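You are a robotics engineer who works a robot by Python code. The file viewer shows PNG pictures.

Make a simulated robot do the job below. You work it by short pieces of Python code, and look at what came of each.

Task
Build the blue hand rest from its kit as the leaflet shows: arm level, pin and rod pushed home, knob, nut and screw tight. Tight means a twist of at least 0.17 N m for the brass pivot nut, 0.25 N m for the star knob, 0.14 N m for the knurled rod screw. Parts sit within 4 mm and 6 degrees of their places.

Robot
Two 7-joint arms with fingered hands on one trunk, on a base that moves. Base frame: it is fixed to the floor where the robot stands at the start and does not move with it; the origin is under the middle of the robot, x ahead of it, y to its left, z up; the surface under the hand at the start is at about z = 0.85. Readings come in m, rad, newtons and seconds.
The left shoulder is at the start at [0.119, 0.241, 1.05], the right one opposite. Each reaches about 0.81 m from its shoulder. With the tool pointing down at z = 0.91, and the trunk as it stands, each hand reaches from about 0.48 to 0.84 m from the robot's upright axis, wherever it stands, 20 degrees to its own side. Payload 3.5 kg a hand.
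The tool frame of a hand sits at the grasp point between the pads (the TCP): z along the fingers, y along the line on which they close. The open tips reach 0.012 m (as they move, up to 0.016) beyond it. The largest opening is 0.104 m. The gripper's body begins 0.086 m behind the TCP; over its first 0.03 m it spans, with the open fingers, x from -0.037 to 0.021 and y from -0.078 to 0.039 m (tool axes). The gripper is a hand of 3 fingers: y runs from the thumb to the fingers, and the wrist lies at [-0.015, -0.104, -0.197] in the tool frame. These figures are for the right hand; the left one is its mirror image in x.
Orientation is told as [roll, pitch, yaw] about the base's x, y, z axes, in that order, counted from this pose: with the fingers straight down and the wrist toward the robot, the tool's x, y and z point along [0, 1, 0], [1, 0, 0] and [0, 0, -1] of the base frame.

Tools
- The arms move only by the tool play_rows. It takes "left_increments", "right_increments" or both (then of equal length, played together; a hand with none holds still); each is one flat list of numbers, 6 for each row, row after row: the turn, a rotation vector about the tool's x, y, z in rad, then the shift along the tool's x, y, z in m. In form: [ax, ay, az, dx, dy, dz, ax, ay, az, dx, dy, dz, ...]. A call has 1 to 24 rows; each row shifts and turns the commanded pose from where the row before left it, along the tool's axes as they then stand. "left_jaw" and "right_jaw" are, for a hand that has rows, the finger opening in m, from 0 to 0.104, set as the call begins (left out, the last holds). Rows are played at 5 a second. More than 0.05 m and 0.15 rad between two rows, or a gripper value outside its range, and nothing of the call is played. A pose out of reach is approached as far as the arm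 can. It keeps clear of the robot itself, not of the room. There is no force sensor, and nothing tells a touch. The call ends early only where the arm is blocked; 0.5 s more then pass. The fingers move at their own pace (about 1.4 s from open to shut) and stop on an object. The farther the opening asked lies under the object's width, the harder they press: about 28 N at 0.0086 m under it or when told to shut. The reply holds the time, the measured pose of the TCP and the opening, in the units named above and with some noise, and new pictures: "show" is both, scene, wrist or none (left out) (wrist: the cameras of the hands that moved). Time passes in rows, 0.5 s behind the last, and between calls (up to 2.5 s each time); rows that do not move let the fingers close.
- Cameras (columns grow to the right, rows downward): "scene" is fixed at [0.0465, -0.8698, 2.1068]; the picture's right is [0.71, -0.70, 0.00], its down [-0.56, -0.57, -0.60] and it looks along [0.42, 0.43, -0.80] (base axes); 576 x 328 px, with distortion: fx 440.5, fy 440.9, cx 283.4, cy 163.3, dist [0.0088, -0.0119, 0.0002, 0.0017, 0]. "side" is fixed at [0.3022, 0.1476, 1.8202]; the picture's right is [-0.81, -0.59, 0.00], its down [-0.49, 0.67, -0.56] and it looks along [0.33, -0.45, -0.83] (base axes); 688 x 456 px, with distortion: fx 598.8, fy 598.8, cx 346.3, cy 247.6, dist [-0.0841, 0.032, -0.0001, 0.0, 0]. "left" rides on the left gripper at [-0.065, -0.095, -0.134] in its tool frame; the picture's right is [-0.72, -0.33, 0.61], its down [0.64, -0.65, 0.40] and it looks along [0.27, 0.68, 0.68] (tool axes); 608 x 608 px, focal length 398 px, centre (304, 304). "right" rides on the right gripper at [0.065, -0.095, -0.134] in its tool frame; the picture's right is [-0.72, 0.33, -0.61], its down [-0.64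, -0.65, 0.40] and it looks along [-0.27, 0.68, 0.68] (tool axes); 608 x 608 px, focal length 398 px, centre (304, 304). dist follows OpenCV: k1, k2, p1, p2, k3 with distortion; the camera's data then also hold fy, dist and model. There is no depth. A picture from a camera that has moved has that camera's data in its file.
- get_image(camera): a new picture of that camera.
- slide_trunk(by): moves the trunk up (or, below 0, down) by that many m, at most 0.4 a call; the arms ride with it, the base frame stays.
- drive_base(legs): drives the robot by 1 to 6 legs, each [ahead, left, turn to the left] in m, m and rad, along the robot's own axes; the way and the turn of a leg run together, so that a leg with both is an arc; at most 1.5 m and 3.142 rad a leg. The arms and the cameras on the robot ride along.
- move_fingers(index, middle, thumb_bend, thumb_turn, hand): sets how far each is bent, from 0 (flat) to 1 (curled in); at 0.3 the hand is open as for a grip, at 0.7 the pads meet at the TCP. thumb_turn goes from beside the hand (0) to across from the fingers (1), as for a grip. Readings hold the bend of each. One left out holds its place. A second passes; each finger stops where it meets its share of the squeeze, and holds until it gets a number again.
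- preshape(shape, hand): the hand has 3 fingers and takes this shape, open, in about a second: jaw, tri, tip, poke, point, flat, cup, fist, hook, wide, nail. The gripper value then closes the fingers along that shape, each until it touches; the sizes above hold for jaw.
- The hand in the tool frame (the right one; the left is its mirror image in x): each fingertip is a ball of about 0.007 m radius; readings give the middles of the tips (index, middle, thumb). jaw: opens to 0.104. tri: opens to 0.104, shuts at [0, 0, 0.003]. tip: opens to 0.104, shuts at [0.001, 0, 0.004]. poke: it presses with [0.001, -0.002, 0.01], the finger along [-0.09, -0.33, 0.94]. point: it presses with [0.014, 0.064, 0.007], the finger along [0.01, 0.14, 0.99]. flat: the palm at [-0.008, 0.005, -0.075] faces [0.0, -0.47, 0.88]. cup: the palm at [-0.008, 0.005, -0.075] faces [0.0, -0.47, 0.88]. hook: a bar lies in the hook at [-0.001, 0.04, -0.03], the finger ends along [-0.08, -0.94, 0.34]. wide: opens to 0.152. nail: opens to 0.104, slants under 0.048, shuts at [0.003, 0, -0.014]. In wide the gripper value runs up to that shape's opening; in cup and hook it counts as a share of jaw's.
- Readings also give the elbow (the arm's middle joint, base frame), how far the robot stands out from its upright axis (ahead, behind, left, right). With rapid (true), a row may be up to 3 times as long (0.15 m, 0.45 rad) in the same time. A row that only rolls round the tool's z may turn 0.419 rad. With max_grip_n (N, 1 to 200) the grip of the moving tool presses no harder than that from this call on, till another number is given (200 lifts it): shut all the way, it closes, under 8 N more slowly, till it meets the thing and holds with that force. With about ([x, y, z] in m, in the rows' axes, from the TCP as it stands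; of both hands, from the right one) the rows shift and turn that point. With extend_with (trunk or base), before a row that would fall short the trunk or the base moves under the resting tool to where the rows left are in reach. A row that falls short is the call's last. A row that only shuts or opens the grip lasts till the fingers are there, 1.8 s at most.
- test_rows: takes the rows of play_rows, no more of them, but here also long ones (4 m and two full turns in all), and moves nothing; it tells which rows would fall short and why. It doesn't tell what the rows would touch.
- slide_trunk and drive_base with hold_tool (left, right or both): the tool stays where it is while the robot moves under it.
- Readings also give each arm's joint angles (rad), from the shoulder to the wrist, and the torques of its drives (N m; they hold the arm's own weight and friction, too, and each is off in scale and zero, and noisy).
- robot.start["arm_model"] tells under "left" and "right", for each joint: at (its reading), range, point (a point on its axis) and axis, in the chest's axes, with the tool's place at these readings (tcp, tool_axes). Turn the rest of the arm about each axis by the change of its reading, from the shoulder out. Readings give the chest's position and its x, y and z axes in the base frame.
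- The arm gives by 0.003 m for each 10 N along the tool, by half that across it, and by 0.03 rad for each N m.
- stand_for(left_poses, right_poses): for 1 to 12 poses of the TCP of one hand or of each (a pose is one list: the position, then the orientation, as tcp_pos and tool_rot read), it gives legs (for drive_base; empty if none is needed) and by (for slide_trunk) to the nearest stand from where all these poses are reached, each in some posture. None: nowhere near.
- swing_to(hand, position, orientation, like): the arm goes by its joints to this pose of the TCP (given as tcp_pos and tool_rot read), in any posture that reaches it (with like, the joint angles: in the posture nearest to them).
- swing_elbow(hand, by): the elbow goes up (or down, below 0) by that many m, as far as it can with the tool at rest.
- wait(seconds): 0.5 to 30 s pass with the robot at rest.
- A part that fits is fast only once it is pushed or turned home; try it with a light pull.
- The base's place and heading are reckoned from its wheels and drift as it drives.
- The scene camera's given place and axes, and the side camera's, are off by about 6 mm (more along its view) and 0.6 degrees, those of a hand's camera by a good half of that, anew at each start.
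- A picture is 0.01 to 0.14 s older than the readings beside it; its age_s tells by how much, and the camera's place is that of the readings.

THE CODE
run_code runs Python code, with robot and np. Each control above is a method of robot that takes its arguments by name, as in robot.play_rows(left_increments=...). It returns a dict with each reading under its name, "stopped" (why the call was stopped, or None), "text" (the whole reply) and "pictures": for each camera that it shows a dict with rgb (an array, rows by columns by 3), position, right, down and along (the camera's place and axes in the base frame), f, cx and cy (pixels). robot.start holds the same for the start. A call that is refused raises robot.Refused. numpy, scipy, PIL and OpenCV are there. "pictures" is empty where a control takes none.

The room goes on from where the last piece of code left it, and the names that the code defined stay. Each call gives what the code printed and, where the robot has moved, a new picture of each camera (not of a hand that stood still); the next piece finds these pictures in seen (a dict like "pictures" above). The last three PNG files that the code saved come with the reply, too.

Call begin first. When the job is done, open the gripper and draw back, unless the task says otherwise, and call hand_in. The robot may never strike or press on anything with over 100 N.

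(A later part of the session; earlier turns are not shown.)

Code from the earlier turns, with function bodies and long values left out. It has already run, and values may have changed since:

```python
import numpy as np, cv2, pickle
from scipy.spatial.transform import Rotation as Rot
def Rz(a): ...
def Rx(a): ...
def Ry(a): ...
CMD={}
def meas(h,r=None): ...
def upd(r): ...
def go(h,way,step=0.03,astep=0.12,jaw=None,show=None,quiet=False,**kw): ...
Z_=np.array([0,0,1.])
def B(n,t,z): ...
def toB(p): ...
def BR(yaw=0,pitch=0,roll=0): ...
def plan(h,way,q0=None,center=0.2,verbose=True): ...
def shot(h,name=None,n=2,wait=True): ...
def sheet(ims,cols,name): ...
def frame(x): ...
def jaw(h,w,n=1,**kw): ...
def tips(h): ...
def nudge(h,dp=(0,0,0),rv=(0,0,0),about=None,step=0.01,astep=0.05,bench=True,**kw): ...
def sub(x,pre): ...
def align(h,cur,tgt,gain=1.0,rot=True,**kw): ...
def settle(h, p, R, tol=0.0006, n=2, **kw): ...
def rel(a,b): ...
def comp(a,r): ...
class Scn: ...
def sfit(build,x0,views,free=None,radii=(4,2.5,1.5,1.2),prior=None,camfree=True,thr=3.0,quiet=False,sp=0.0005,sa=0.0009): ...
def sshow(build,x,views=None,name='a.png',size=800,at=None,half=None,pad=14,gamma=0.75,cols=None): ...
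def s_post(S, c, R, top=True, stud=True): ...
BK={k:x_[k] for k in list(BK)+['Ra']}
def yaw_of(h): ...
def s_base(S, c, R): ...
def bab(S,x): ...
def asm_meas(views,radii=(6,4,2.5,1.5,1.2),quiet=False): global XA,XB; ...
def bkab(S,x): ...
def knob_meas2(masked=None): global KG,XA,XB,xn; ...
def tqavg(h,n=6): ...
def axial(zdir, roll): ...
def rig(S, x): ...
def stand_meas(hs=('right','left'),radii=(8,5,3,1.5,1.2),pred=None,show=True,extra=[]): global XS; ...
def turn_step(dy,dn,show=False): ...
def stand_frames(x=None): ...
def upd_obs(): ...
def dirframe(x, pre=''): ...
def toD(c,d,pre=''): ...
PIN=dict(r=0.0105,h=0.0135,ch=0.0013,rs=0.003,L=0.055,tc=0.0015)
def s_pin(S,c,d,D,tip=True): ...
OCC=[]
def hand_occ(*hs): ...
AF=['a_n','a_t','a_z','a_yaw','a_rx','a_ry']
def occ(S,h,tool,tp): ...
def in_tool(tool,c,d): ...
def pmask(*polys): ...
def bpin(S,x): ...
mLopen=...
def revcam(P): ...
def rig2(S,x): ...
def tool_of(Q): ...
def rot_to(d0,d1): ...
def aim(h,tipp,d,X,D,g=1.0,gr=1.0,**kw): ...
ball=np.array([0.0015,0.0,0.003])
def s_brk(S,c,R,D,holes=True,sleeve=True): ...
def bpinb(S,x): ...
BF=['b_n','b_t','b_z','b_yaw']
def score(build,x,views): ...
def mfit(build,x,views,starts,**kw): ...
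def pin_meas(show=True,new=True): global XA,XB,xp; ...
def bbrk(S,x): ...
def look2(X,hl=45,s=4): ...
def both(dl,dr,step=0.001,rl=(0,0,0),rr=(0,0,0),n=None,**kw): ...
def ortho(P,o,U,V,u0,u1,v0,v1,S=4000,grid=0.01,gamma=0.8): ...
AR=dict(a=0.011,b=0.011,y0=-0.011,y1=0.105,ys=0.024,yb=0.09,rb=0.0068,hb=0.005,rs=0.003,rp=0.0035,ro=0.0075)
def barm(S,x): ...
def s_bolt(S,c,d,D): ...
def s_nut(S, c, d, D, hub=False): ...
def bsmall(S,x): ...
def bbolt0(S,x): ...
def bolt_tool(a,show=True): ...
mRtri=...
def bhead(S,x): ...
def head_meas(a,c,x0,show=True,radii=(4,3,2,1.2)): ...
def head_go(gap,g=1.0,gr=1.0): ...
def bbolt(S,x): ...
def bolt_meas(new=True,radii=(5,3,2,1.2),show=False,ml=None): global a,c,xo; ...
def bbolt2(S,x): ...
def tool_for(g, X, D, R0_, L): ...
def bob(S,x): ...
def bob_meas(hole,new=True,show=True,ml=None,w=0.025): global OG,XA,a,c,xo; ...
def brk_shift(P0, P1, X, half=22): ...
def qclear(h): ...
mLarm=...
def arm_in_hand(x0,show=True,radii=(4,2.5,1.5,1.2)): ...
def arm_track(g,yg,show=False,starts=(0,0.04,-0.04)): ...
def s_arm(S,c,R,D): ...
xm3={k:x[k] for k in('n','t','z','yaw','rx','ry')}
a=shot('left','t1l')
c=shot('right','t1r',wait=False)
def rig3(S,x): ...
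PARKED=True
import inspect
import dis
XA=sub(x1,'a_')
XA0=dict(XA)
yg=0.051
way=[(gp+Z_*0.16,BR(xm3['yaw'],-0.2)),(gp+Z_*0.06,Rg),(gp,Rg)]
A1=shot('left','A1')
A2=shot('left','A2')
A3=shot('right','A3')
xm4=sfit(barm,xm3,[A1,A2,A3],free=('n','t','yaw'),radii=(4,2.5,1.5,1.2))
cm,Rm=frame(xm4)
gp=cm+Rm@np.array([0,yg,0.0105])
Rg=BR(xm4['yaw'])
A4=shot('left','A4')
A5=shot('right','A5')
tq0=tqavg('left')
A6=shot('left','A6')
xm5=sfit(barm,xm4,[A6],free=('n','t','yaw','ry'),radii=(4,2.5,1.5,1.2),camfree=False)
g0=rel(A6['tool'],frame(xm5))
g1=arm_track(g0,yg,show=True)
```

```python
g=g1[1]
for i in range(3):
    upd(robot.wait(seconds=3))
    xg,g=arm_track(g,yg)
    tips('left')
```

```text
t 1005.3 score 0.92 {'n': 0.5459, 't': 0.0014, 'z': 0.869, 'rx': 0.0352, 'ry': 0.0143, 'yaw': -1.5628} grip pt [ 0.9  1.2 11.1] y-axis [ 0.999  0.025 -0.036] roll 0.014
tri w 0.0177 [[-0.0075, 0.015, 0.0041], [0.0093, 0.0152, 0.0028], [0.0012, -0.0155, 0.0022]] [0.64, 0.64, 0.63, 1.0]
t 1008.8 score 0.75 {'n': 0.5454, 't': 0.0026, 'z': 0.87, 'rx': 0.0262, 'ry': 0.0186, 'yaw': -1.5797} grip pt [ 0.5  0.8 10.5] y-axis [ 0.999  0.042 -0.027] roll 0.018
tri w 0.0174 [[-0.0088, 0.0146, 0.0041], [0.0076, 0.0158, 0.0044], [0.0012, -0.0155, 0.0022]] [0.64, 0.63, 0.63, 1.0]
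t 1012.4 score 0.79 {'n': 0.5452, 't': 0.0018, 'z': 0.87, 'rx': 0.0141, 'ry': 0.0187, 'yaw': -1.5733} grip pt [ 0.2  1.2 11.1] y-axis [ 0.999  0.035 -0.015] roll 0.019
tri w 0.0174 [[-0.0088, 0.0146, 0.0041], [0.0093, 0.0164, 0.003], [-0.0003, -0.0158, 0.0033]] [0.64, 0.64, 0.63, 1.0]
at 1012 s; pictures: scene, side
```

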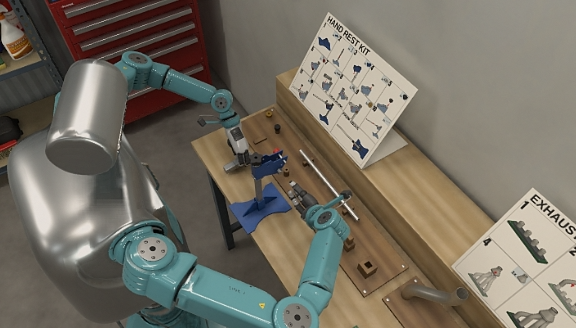

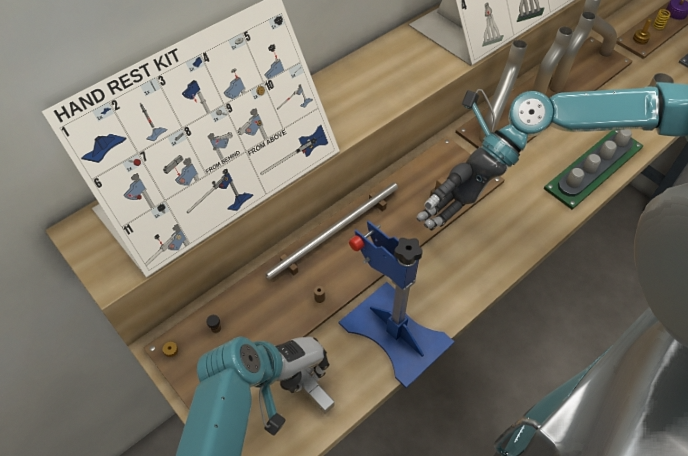

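```python
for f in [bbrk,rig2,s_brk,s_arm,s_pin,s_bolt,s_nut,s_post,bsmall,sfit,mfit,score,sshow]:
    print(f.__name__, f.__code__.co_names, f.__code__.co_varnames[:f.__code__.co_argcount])
cls=[v for k,v in globals().items() if isinstance(v,type) and v.__module__ not in ('builtins',) and not v.__module__.startswith('scipy')]
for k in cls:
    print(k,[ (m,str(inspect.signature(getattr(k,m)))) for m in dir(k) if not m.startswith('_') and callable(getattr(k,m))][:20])
print(OCC if 'OCC' in globals() else None)
print(PIN,AF,BF,ball)
dis.dis(bob)
```

```text
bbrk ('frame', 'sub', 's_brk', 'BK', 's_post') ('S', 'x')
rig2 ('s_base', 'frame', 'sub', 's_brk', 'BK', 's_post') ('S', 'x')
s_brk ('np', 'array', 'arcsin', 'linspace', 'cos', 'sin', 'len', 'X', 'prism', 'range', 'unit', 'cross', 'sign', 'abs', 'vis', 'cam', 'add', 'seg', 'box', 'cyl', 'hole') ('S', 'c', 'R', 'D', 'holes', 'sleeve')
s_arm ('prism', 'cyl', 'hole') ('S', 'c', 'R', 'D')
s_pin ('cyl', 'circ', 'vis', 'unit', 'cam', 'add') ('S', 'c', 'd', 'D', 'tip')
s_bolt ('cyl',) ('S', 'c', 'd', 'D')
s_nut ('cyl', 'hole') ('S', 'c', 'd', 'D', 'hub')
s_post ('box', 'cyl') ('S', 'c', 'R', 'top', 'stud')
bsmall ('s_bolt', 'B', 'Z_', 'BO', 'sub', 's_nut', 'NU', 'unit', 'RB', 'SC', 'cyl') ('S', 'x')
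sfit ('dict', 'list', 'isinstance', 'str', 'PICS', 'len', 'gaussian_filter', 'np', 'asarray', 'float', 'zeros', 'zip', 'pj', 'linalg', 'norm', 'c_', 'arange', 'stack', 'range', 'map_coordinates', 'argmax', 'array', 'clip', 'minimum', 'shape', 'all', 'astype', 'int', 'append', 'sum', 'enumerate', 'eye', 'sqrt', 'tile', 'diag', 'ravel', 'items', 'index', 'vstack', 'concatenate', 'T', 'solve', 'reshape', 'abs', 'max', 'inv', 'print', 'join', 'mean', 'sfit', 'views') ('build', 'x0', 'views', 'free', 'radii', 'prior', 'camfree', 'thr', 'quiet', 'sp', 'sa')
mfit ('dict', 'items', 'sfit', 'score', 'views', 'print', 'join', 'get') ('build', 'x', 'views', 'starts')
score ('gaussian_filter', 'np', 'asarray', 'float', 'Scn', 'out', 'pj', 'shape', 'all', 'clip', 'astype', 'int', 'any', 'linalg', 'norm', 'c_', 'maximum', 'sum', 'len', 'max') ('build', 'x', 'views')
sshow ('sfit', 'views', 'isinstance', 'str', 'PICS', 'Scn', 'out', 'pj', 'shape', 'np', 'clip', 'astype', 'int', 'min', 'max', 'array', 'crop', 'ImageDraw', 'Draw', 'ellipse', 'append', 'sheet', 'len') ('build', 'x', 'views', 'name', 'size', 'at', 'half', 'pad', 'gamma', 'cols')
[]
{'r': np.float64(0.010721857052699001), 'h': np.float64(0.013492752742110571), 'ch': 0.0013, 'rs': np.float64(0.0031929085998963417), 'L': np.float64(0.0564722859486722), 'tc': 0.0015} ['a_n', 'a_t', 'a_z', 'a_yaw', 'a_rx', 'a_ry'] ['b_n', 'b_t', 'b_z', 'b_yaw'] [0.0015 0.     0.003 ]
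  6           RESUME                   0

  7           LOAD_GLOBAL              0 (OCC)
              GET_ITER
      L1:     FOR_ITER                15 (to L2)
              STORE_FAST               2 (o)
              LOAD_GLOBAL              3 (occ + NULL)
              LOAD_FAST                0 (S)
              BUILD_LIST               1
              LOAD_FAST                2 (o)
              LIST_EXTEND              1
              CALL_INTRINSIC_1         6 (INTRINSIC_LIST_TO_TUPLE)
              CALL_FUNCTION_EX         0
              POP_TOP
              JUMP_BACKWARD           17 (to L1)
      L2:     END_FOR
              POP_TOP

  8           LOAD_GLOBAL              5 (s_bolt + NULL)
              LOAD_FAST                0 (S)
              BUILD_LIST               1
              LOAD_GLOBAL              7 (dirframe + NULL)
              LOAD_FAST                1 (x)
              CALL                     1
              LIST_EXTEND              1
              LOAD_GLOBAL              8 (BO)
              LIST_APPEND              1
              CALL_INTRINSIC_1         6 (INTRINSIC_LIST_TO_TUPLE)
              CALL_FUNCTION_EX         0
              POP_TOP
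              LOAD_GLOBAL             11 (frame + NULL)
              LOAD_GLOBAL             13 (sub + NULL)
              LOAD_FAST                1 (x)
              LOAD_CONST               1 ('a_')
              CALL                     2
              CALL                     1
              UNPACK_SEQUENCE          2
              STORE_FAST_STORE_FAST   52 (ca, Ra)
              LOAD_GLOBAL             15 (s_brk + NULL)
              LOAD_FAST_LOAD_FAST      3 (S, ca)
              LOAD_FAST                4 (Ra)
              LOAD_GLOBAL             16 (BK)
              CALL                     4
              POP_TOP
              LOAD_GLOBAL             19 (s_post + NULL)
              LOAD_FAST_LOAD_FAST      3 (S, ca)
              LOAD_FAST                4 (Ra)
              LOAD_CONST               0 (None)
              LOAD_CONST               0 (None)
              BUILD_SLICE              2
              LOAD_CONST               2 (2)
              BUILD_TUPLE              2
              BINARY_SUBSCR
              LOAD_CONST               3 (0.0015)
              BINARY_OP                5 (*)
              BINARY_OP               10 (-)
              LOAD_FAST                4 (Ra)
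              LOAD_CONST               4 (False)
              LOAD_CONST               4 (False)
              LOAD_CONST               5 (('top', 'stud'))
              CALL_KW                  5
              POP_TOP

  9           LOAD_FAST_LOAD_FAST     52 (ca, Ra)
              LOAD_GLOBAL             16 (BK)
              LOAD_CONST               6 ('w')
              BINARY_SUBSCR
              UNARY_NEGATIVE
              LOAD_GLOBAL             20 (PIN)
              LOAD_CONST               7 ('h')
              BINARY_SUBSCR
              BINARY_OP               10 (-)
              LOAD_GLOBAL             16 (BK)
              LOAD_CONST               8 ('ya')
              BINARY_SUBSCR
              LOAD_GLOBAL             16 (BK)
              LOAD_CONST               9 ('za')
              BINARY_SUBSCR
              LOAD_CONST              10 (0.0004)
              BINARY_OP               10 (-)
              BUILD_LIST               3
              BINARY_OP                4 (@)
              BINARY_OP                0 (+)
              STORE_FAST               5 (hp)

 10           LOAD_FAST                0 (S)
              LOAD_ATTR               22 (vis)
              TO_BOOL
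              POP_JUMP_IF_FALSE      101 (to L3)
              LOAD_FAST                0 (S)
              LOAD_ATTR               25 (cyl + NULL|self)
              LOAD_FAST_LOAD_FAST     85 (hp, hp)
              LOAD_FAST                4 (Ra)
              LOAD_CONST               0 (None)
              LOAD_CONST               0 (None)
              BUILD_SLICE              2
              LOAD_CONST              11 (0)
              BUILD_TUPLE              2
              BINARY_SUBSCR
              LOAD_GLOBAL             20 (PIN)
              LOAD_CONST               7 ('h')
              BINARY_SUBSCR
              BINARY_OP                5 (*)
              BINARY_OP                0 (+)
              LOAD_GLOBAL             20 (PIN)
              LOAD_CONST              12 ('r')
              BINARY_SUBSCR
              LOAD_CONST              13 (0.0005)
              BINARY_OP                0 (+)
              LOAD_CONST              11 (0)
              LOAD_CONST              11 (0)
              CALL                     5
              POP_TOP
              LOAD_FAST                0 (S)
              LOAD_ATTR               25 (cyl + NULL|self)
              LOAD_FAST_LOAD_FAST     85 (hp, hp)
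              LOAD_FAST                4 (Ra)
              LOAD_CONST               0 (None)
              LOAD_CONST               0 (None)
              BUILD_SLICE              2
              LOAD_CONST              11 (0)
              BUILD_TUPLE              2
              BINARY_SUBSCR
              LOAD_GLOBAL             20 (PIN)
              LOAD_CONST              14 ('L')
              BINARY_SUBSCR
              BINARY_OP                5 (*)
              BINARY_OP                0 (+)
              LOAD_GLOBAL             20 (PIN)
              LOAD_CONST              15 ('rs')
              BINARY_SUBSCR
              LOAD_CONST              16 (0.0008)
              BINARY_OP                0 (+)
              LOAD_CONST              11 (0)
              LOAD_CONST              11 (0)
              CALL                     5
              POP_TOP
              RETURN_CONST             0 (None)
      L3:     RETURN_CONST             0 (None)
at 1012 s; pictures: none, as the robot has not moved
```

```python
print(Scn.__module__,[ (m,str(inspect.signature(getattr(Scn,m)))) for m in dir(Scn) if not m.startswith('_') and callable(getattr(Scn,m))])
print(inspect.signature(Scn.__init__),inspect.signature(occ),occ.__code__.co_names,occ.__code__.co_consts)
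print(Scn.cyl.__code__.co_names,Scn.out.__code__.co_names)
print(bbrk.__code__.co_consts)
dis.dis(occ)
```

```text
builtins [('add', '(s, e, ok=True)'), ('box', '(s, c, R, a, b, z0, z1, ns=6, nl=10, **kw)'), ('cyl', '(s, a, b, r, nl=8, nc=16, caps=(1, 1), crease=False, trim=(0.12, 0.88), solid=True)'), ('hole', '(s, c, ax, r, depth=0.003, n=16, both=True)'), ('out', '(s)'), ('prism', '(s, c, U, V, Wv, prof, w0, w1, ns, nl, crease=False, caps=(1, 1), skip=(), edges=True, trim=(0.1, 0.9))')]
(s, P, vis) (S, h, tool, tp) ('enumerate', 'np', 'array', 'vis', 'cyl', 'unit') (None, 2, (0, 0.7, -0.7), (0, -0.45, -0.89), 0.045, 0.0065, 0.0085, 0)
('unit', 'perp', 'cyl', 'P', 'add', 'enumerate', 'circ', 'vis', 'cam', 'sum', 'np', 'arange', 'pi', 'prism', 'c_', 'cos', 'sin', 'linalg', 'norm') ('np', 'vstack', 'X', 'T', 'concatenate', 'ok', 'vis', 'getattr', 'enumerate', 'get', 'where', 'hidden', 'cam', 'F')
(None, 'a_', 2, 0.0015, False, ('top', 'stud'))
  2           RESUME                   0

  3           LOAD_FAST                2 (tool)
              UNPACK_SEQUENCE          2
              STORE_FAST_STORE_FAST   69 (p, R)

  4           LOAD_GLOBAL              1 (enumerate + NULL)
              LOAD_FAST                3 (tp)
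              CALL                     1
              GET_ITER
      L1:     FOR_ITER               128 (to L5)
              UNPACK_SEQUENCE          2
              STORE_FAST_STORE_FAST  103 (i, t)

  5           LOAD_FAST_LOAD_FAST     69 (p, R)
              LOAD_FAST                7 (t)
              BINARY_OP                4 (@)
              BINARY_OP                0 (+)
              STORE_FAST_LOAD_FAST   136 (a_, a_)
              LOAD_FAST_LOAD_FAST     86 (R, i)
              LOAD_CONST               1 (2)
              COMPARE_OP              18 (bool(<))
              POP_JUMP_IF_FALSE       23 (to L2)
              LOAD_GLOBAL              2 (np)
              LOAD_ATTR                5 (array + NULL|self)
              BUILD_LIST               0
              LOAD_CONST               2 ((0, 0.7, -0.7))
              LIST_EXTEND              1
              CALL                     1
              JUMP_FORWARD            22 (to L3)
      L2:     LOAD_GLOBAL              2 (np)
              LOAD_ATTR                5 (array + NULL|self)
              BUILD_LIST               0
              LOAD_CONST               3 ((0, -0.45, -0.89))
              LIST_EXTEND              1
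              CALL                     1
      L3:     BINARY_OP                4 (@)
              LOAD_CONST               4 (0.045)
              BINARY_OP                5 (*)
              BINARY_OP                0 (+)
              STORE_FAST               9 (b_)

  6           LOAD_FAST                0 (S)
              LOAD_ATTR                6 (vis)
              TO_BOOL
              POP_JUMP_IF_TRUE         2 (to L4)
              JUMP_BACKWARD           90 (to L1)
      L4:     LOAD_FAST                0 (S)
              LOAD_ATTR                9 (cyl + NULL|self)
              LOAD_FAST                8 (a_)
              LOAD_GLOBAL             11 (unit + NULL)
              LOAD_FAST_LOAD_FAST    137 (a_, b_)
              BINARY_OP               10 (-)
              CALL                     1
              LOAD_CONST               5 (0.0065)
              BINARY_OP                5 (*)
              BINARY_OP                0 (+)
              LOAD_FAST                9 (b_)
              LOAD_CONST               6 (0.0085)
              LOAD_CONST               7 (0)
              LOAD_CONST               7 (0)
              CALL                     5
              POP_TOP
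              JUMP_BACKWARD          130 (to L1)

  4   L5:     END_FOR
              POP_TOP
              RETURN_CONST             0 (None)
at 1012 s; pictures: none, as the robot has not moved
```

```python
def arm_of(x):
    ca,Ra=frame(sub(x,'a_'))
    return ca+Ra@np.array([x['ux'],BK['yp']+x['uy'],BK['zp']+x['uz']]), Ra@Rz(x['wz'])@Rx(x['wx'])@Ry(x['wy'])
def arm_par(XAx,c,R):
    ca,Ra=frame(XAx); u=Ra.T@(c-ca); e=Rot.from_matrix(Ra.T@R).as_euler('ZXY')
    return dict(ux=u[0],uy=u[1]-BK['yp'],uz=u[2]-BK['zp'],wz=e[0],wx=e[1],wy=e[2])
def brk_occ(S,ca,Ra):
    if S.vis:
        S.cyl(ca,ca+Ra[:,2]*0.014,0.016,0,0)
        S.cyl(ca+Ra[:,2]*0.012,ca+Ra[:,2]*0.029,0.0225,0,0)
        hp=ca+Ra@np.array([-BK['w']-PIN['h'],BK['ya'],BK['za']-0.0004])
        S.cyl(hp,hp+Ra[:,0]*PIN['h'],PIN['r']+0.0005,0,0)
        S.cyl(hp,hp+Ra[:,0]*PIN['L'],PIN['rs']+0.0008,0,0)
        if PARKED:
            q=ca+Ra@np.array([0.019,BK['yc'],BK['zc']])
            S.cyl(q,q+Ra[:,0]*0.013,0.0095,0,0); S.cyl(q+Ra[:,0]*0.013,q-Ra[:,0]*0.044,0.004,0,0)
def aib(S,x):
    for o in OCC: occ(S,*o)
    ca,Ra=frame(sub(x,'a_'))
    s_brk(S,ca,Ra,BK); s_post(S,ca-Ra[:,2]*0.0015,Ra,top=False,stud=False)
    brk_occ(S,ca,Ra)
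    s_arm(S,*arm_of(x),AR)
UF=['ux','uy','uz','wx','wy','wz']
def occ_of(h,P):
    p,R=P['tool']; return (h,P['tool'],np.array(tips_arr(h,P)))
def tips_arr(h,P):
    pm,Rm_=meas(h,P['read'])[:2]
    return [Rm_.T@(np.array(t)-pm) if np.linalg.norm(t)>0.2 else np.array(t) for t in P['read'][h+'_fingertips']]
print(A6['read']['left_fingertips'])
ca,Ra=frame(XA)
def tool_for_arm(u,g):
    x=dict({'a_'+k:v for k,v in XA.items()},**u); c,R=arm_of(x)
    Rt=R@g[1].T; return c-Rt@g[0],Rt
u=dict(ux=0,uy=0.016,uz=0.0257+0.02,wx=0.0,wy=0,wz=0)
pt,Rt=tool_for_arm(u,g)
p0=CMD['left'][0]
way=[(np.array([p0[0],p0[1],1.05]),Rt),(B(toB(pt)[0],-0.05,pt[2]+0.01),Rt),(pt+Z_*0.005,Rt),(pt,Rt)]
print(toB(pt)); plan('left',way);
```

```text
[[-0.0075, 0.015, 0.0041], [0.0093, 0.0152, 0.0028], [-0.0001, -0.0156, 0.0036]]
[ 0.6639 -0.1821  1.1377]
 plan [0.598 0.004 1.05 ] clear 0.099 palm-bench margin 0.74 err 0.0000 [ 1.17  0.86 -1.09  1.73  1.77 -1.27 -0.79]
 plan [ 0.664 -0.05   1.148] clear 0.159 palm-brk margin 0.59 err 0.0000 [ 1.48  0.58 -1.14  1.38  1.84 -1.42 -0.76]
 plan [ 0.664 -0.182  1.143] clear 0.096 palm-brk margin 0.63 err 0.0000 [ 1.51  0.26 -1.19  1.24  1.72 -1.32 -0.6 ]
 plan [ 0.664 -0.182  1.138] clear 0.091 palm-brk margin 0.66 err 0.0000 [ 1.5   0.26 -1.19  1.24  1.71 -1.32 -0.6 ]
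at 1012 s; pictures: none, as the robot has not moved
```

```python
go('left',way[:1],step=0.012,astep=0.05)
xg,g=arm_track(g,yg)
go('left',way[1:],step=0.012,astep=0.05)
def arm_meas(g,show=True,new=True,size=800,half=0.065,at=None,cam=True):
    global a,c,OCC,XA,xa
    if new:
        a=shot('left','al',n=1); c=shot('right','ar',n=1,wait=False)
    a['mask']=mLarm; c['mask']=mRtri
    OCC=[('left',a['tool'],np.array(a['read']['left_fingertips']))]
    x={'a_'+k:v for k,v in XA.items()}; x.update(arm_par(XA,*comp(a['tool'],g)))
    pr={'a_z':0.0007,'a_n':0.0015,'a_t':0.002,'a_rx':0.006,'a_ry':0.008,'a_yaw':0.015,'wy':0.02}
    xa=mfit(aib,x,[a,c],[{},{'ux':0.001},{'ux':-0.001}],free=AF+UF,radii=(4,2.5,1.5,1.2),prior=pr,sp=0.0007,sa=0.0015)
    XA=sub(xa,'a_')
    g2=rel(a['tool'],arm_of(xa))
    print('arm in bracket mm',np.round([xa[k]*1000 for k in UF],1),'grip pt',((g2[0]+g2[1][:,1]*yg)*1000).round(1),'y-axis',g2[1][:,1].round(3))
    if show:
        ca,Ra=frame(XA)
        sshow(aib,xa,None,'a.png',size=size,at=ca+Ra@np.array(at if at is not None else [0,0.07,0.0]),half=half)
    return g2
g=arm_meas(g)
```

```text
left t 1015.5 p [ 0.5829 -0.1227  1.0493] rpy [-0.017 -0.012 -1.751] w 0.017 err mm [-2.  -0.  -0.7] mrad [-2. -6.  5.] q [1.45, 0.927, -1.484, 1.752, 1.939, -1.063, -0.843]
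t 1016.0 score 0.87 {'n': 0.5449, 't': 0.0017, 'z': 1.0393, 'rx': -0.019, 'ry': -0.0119, 'yaw': -1.5622} grip pt [ 0.2  1.  10.9] y-axis [1.    0.025 0.   ] roll 0.002
left t 1021.1 p [ 0.6104 -0.3173  1.1382] rpy [-0.02  -0.014 -1.751] w 0.017 err mm [0.  1.  0.5] mrad [-3. -3.  5.] q [1.658, 0.309, -1.466, 1.264, 1.946, -1.143, -0.635]
Traceback (most recent call last):
  File "code203", line 20, in <module>
    g=arm_meas(g)
  File "code203", line 12, in arm_meas
    xa=mfit(aib,x,[a,c],[{},{'ux':0.001},{'ux':-0.001}],free=AF+UF,radii=(4,2.5,1.5,1.2),prior=pr,sp=0.0007,sa=0.0015)
  File "code128", line 22, in mfit
    x1=sfit(build,x1,views,quiet=True,**kw);sc_=score(build,x1,sfit.views)
TypeError: cannot unpack non-iterable float object
at 1022 s; pictures: scene, left, side
```

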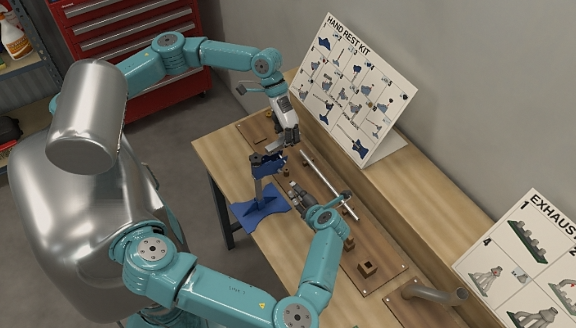

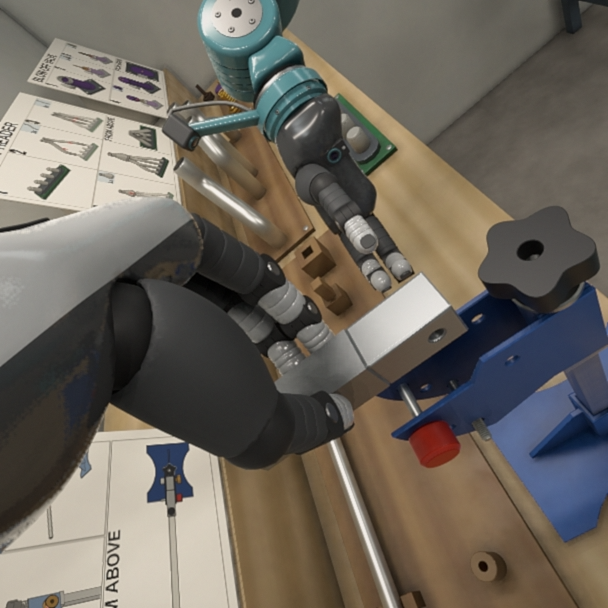

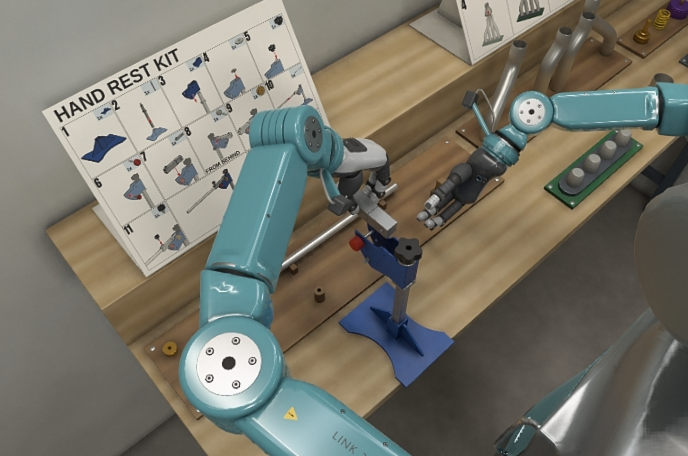

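```python
def arm_meas(g,show=True,new=True,size=800,half=0.065,at=None,mr=None):
    global a,c,OCC,XA,xa
    if new:
        a=shot('left','al',n=1); c=shot('right','ar',n=1,wait=False)
    a['mask']=mLarm; c['mask']=mRtri if mr is None else mr
    OCC=[('left',a['tool'],np.array(a['read']['left_fingertips']))]
    x={'a_'+k:v for k,v in XA.items()}; x.update(arm_par(XA,*comp(a['tool'],g)))
    pr={'a_z':0.0007,'a_n':0.0015,'a_t':0.002,'a_rx':0.006,'a_ry':0.008,'a_yaw':0.015}
    pr={k:(XA0[k[2:]],v) for k,v in pr.items()}; pr['wy']=(x['wy'],0.02)
    xa=mfit(aib,x,[a,c],[{},{'ux':0.001},{'ux':-0.001}],free=AF+UF,radii=(4,2.5,1.5,1.2),prior=pr,sp=0.0007,sa=0.0015)
    XA=sub(xa,'a_')
    g2=rel(a['tool'],arm_of(xa))
    print('arm in bracket mm',np.round([xa[k]*1000 for k in UF],1),'grip pt',((g2[0]+g2[1][:,1]*yg)*1000).round(1),'y-axis',g2[1][:,1].round(3))
    if show:
        ca,Ra=frame(XA)
        sshow(aib,xa,None,'a.png',size=size,at=ca+Ra@np.array(at if at is not None else [0,0.07,0.0]),half=half)
    return g2
g=arm_meas(g,new=False)
```

```text
score 0.64 a_n=0.5661 a_t=-0.1817 a_z=1.0958 a_yaw=-1.5793 a_rx=-0.0066 a_ry=-0.0063 ux=0.0008 uy=0.0162 uz=0.0472 wx=0.0369 wy=0.0057 wz=0.0376
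arm in bracket mm [ 0.8 16.2 47.2 36.9  5.7 37.6] grip pt [ 0.9 -0.6  8.9] y-axis [ 0.999  0.004 -0.049]
at 1022 s; pictures: a.png
```

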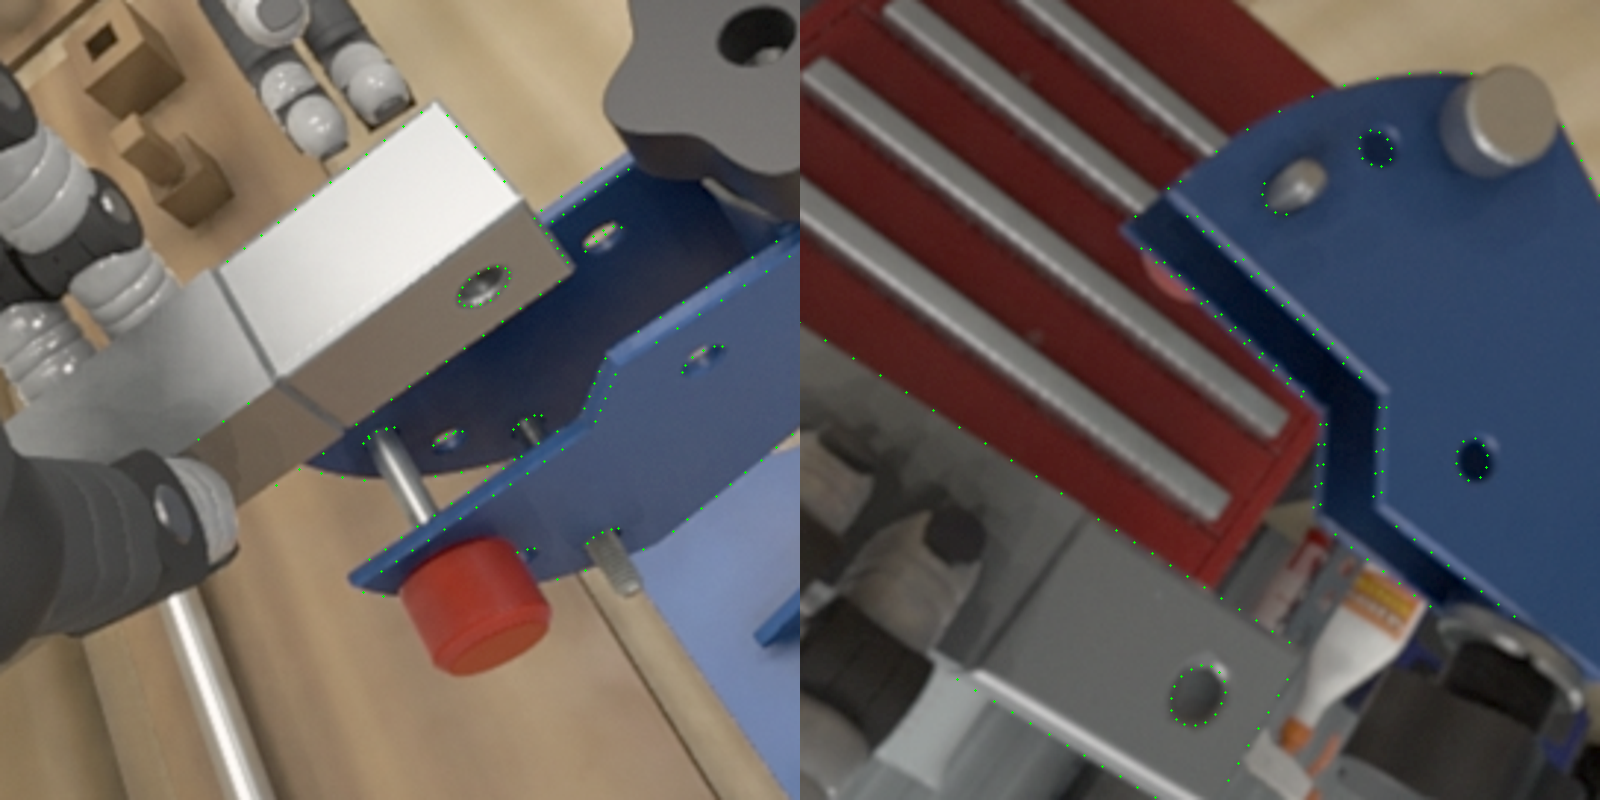

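```python
def arm_to(step=0.003,gain=1.0,**u):
    x=dict(xa); x.update(u)
    align('left',arm_of(xa),arm_of(x),gain=gain,step=step)
arm_to(ux=0,uy=0.009,uz=0.031,wx=0.12,wy=0,wz=0.005)
g=arm_meas(g)
g=arm_meas(g,show=False)
```

```text
left t 1023.0 p [ 0.6003 -0.3174  1.1263] rpy [ 0.065 -0.018 -1.784] w 0.017 err mm [-1.8 -0.   0.5] mrad [-2. -4.  6.] q [1.641, 0.36, -1.484, 1.4, 1.868, -1.063, -0.616]
score 0.61 a_n=0.5661 a_t=-0.1820 a_z=1.0958 a_yaw=-1.5795 a_rx=-0.0056 a_ry=-0.0052 ux=0.0000 uy=0.0088 uz=0.0302 wx=0.1230 wy=0.0058 wz=0.0064
arm in bracket mm [  0.    8.8  30.2 123.    5.8   6.4] grip pt [ 0.7 -1.1  9.1] y-axis [ 0.999  0.002 -0.052]
score 0.61 a_n=0.5661 a_t=-0.1821 a_z=1.0958 a_yaw=-1.5794 a_rx=-0.0054 a_ry=-0.0054 ux=0.0001 uy=0.0088 uz=0.0302 wx=0.1225 wy=0.0043 wz=0.0059
arm in bracket mm [  0.1   8.8  30.2 122.5   4.3   5.9] grip pt [ 0.7 -0.9  9.2] y-axis [ 0.999  0.002 -0.052]
at 1024 s; pictures: scene, left, side, a.png
```

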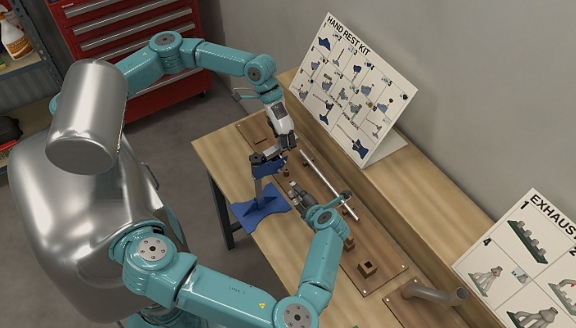

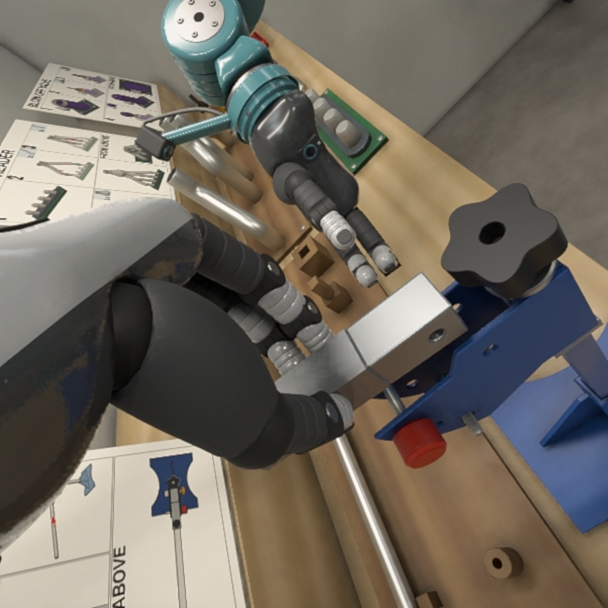

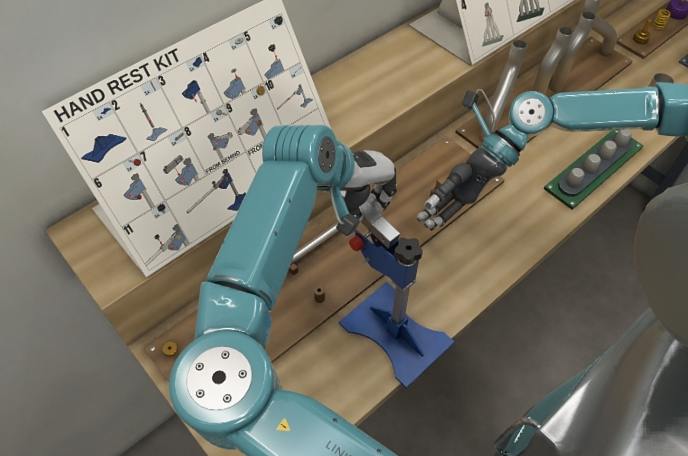

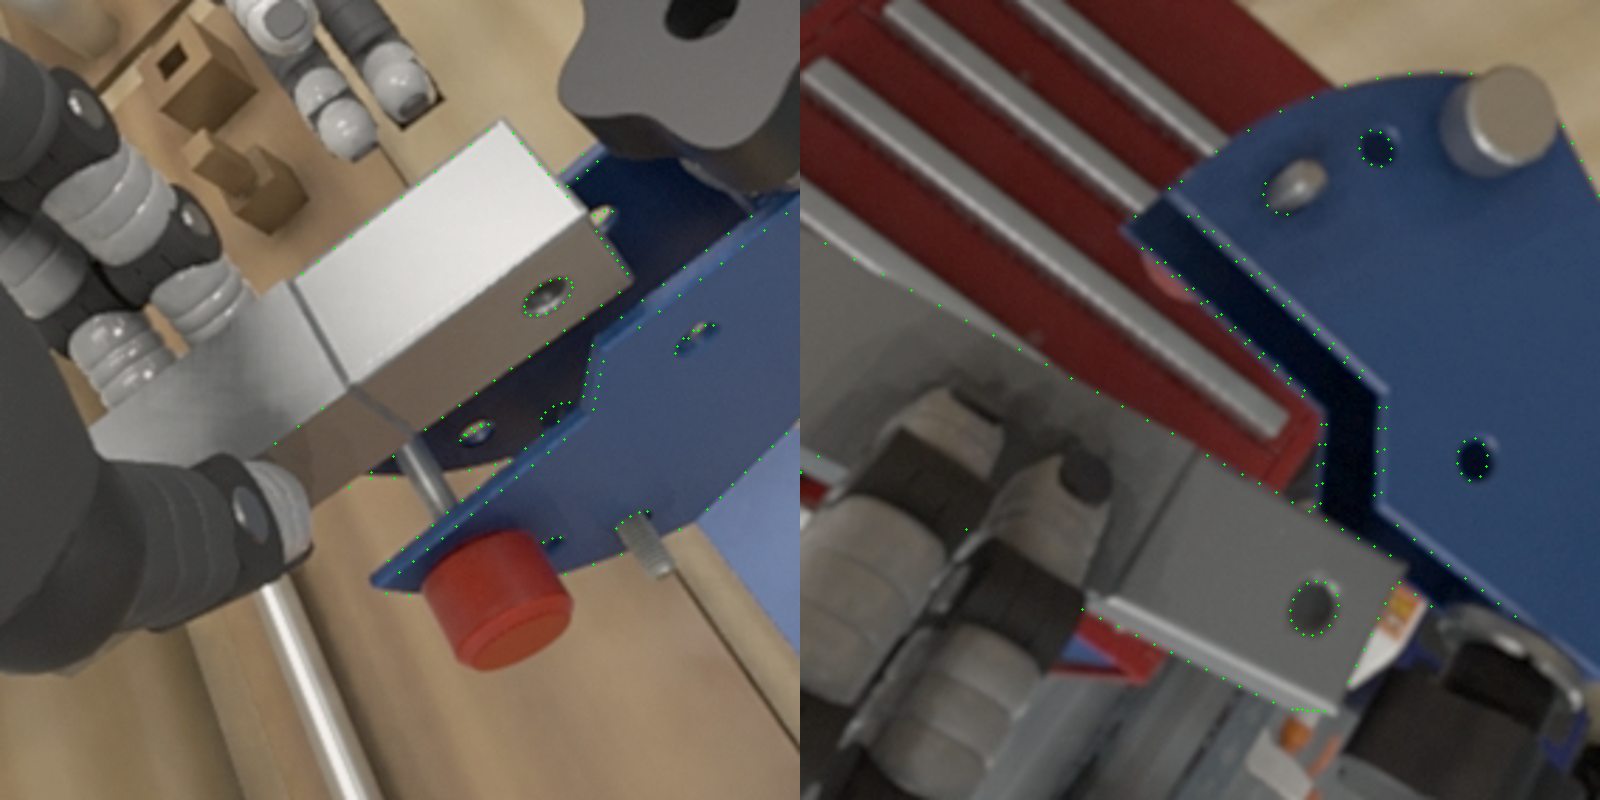

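```python
arm_to(step=0.002,ux=0,uy=0.009,uz=0.022,wx=0.12,wy=0,wz=0.0)
g=arm_meas(g)
tips('left')
```

```text
left t 1025.3 p [ 0.6016 -0.3169  1.1176] rpy [ 0.058 -0.023 -1.796] w 0.017 err mm [-0.6  0.7  0.1] mrad [-2.  0.  0.] q [1.618, 0.358, -1.48, 1.386, 1.869, -1.056, -0.642]
score 0.65 a_n=0.5662 a_t=-0.1819 a_z=1.0957 a_yaw=-1.5786 a_rx=-0.0073 a_ry=-0.0035 ux=-0.0001 uy=0.0092 uz=0.0221 wx=0.1184 wy=-0.0031 wz=-0.0060
arm in bracket mm [ -0.1   9.2  22.1 118.4  -3.1  -6. ] grip pt [ 0.4 -0.4  9.1] y-axis [ 0.999  0.005 -0.052]
tri w 0.017 [[-0.0088, 0.0146, 0.0041], [0.0089, 0.0149, 0.0043], [-0.0003, -0.0162, 0.0029]] [0.64, 0.64, 0.63, 1.0]
at 1026 s; pictures: scene, left, side, a.png
```

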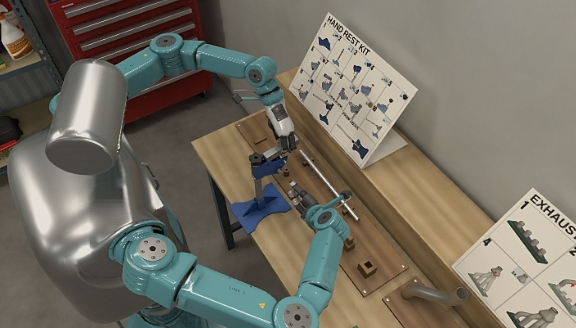

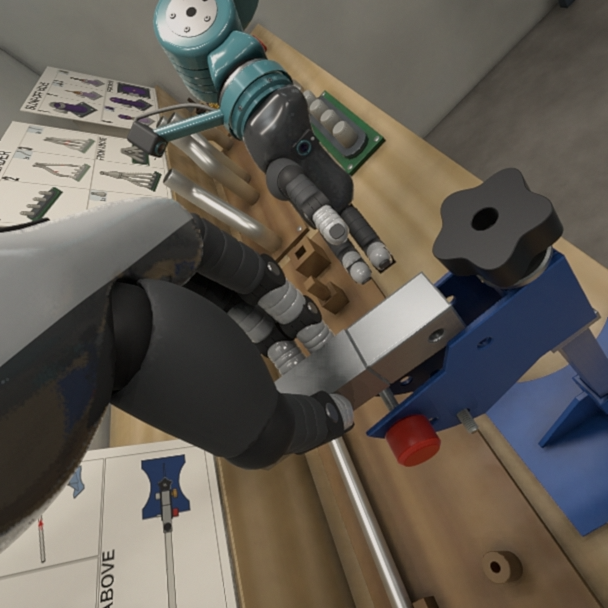

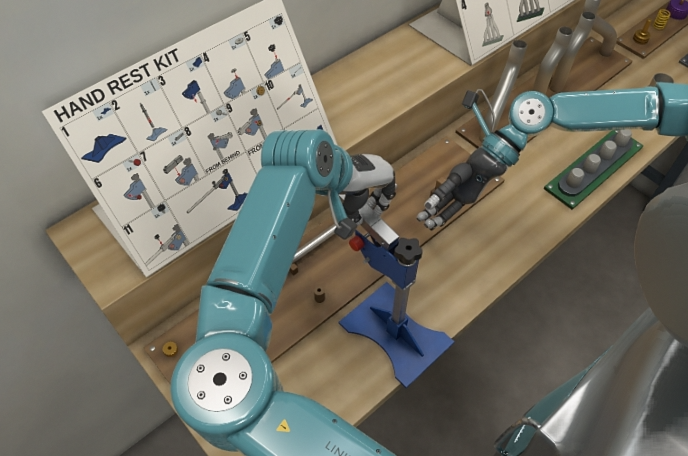

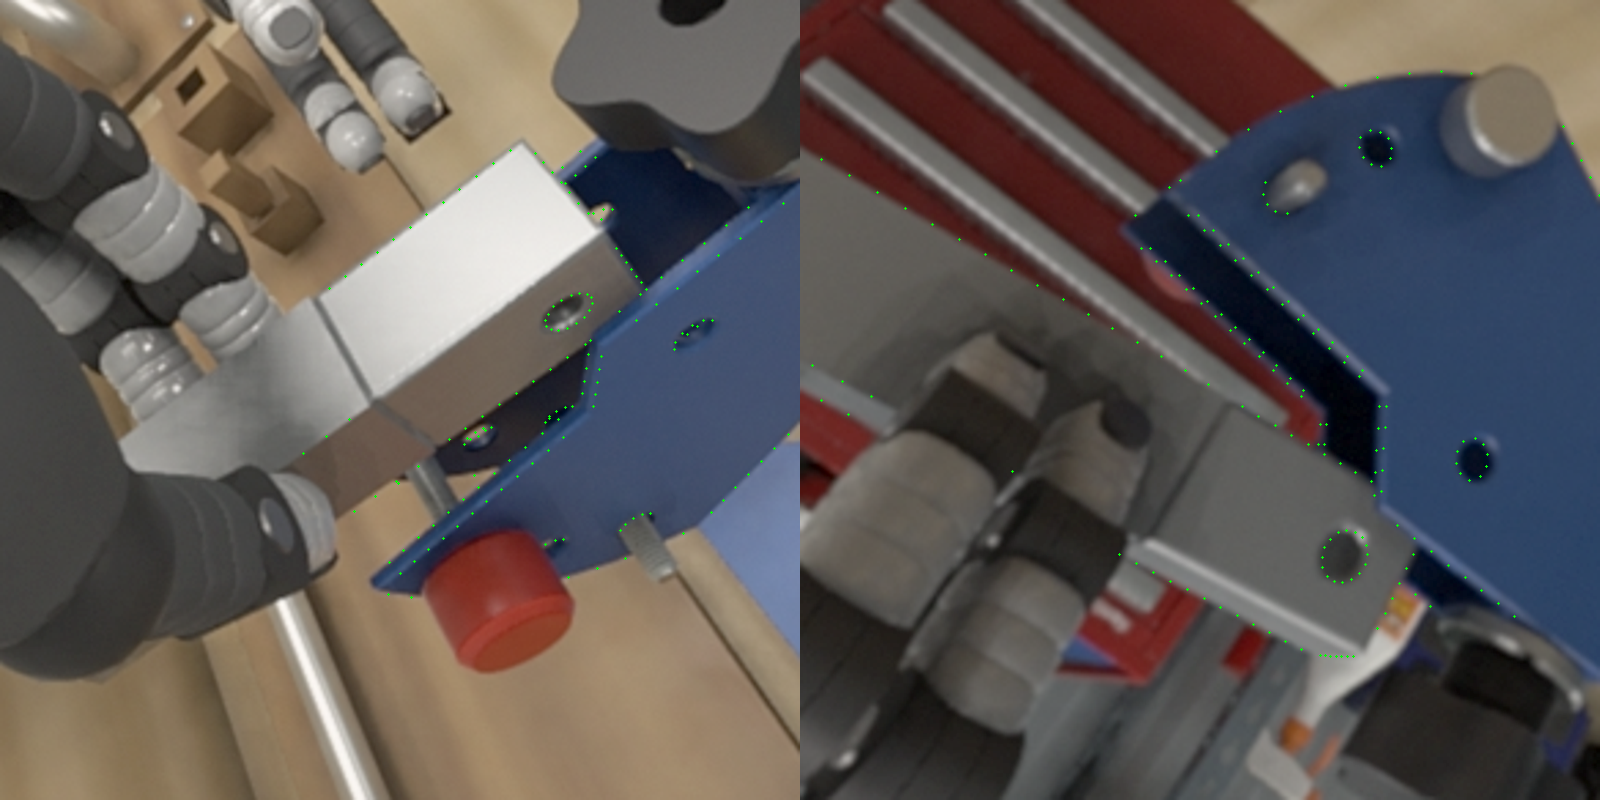

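```python
arm_to(step=0.002,ux=0,uy=0.006,uz=0.012,wx=0.12,wy=0,wz=0.0)
g=arm_meas(g,show=False)
if abs(xa['wx']-0.12)<0.04 and abs(xa['uz']-0.012)<0.002:
    arm_to(step=0.002,ux=0,uy=0.003,uz=0.003,wx=0.10,wy=0,wz=0.0)
g=arm_meas(g)
tips('left')
```

```text
left t 1027.4 p [ 0.5986 -0.3162  1.1079] rpy [ 0.058 -0.023 -1.796] w 0.017 err mm [-0.5  0.6  0.4] mrad [-4.  2. -6.] q [1.621, 0.368, -1.511, 1.412, 1.874, -1.025, -0.639]
score 0.67 a_n=0.5664 a_t=-0.1815 a_z=1.0955 a_yaw=-1.5762 a_rx=-0.0086 a_ry=-0.0035 ux=-0.0005 uy=0.0056 uz=0.0130 wx=0.1296 wy=-0.0035 wz=-0.0177
arm in bracket mm [ -0.5   5.6  13.  129.6  -3.5 -17.7] grip pt [0.7 0.2 9. ] y-axis [ 0.998  0.015 -0.062]
left t 1029.5 p [ 0.5959 -0.3148  1.0971] rpy [ 0.035 -0.016 -1.775] w 0.017 err mm [-1.   1.1  1.1] mrad [-3. -5. -3.] q [1.602, 0.363, -1.52, 1.403, 1.868, -1.021, -0.621]
score 0.63 a_n=0.5661 a_t=-0.1816 a_z=1.0956 a_yaw=-1.5773 a_rx=-0.0083 a_ry=-0.0018 ux=-0.0011 uy=0.0040 uz=0.0024 wx=0.1216 wy=0.0254 wz=0.0172
arm in bracket mm [ -1.1   4.    2.4 121.6  25.4  17.2] grip pt [ 0.6 -1.5  9. ] y-axis [ 0.997 -0.001 -0.078]
tri w 0.0172 [[-0.0076, 0.0151, 0.0033], [0.0092, 0.0148, 0.0038], [-0.0003, -0.0162, 0.0029]] [0.64, 0.64, 0.63, 1.0]
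at 1030 s; pictures: scene, left, side, a.png
```

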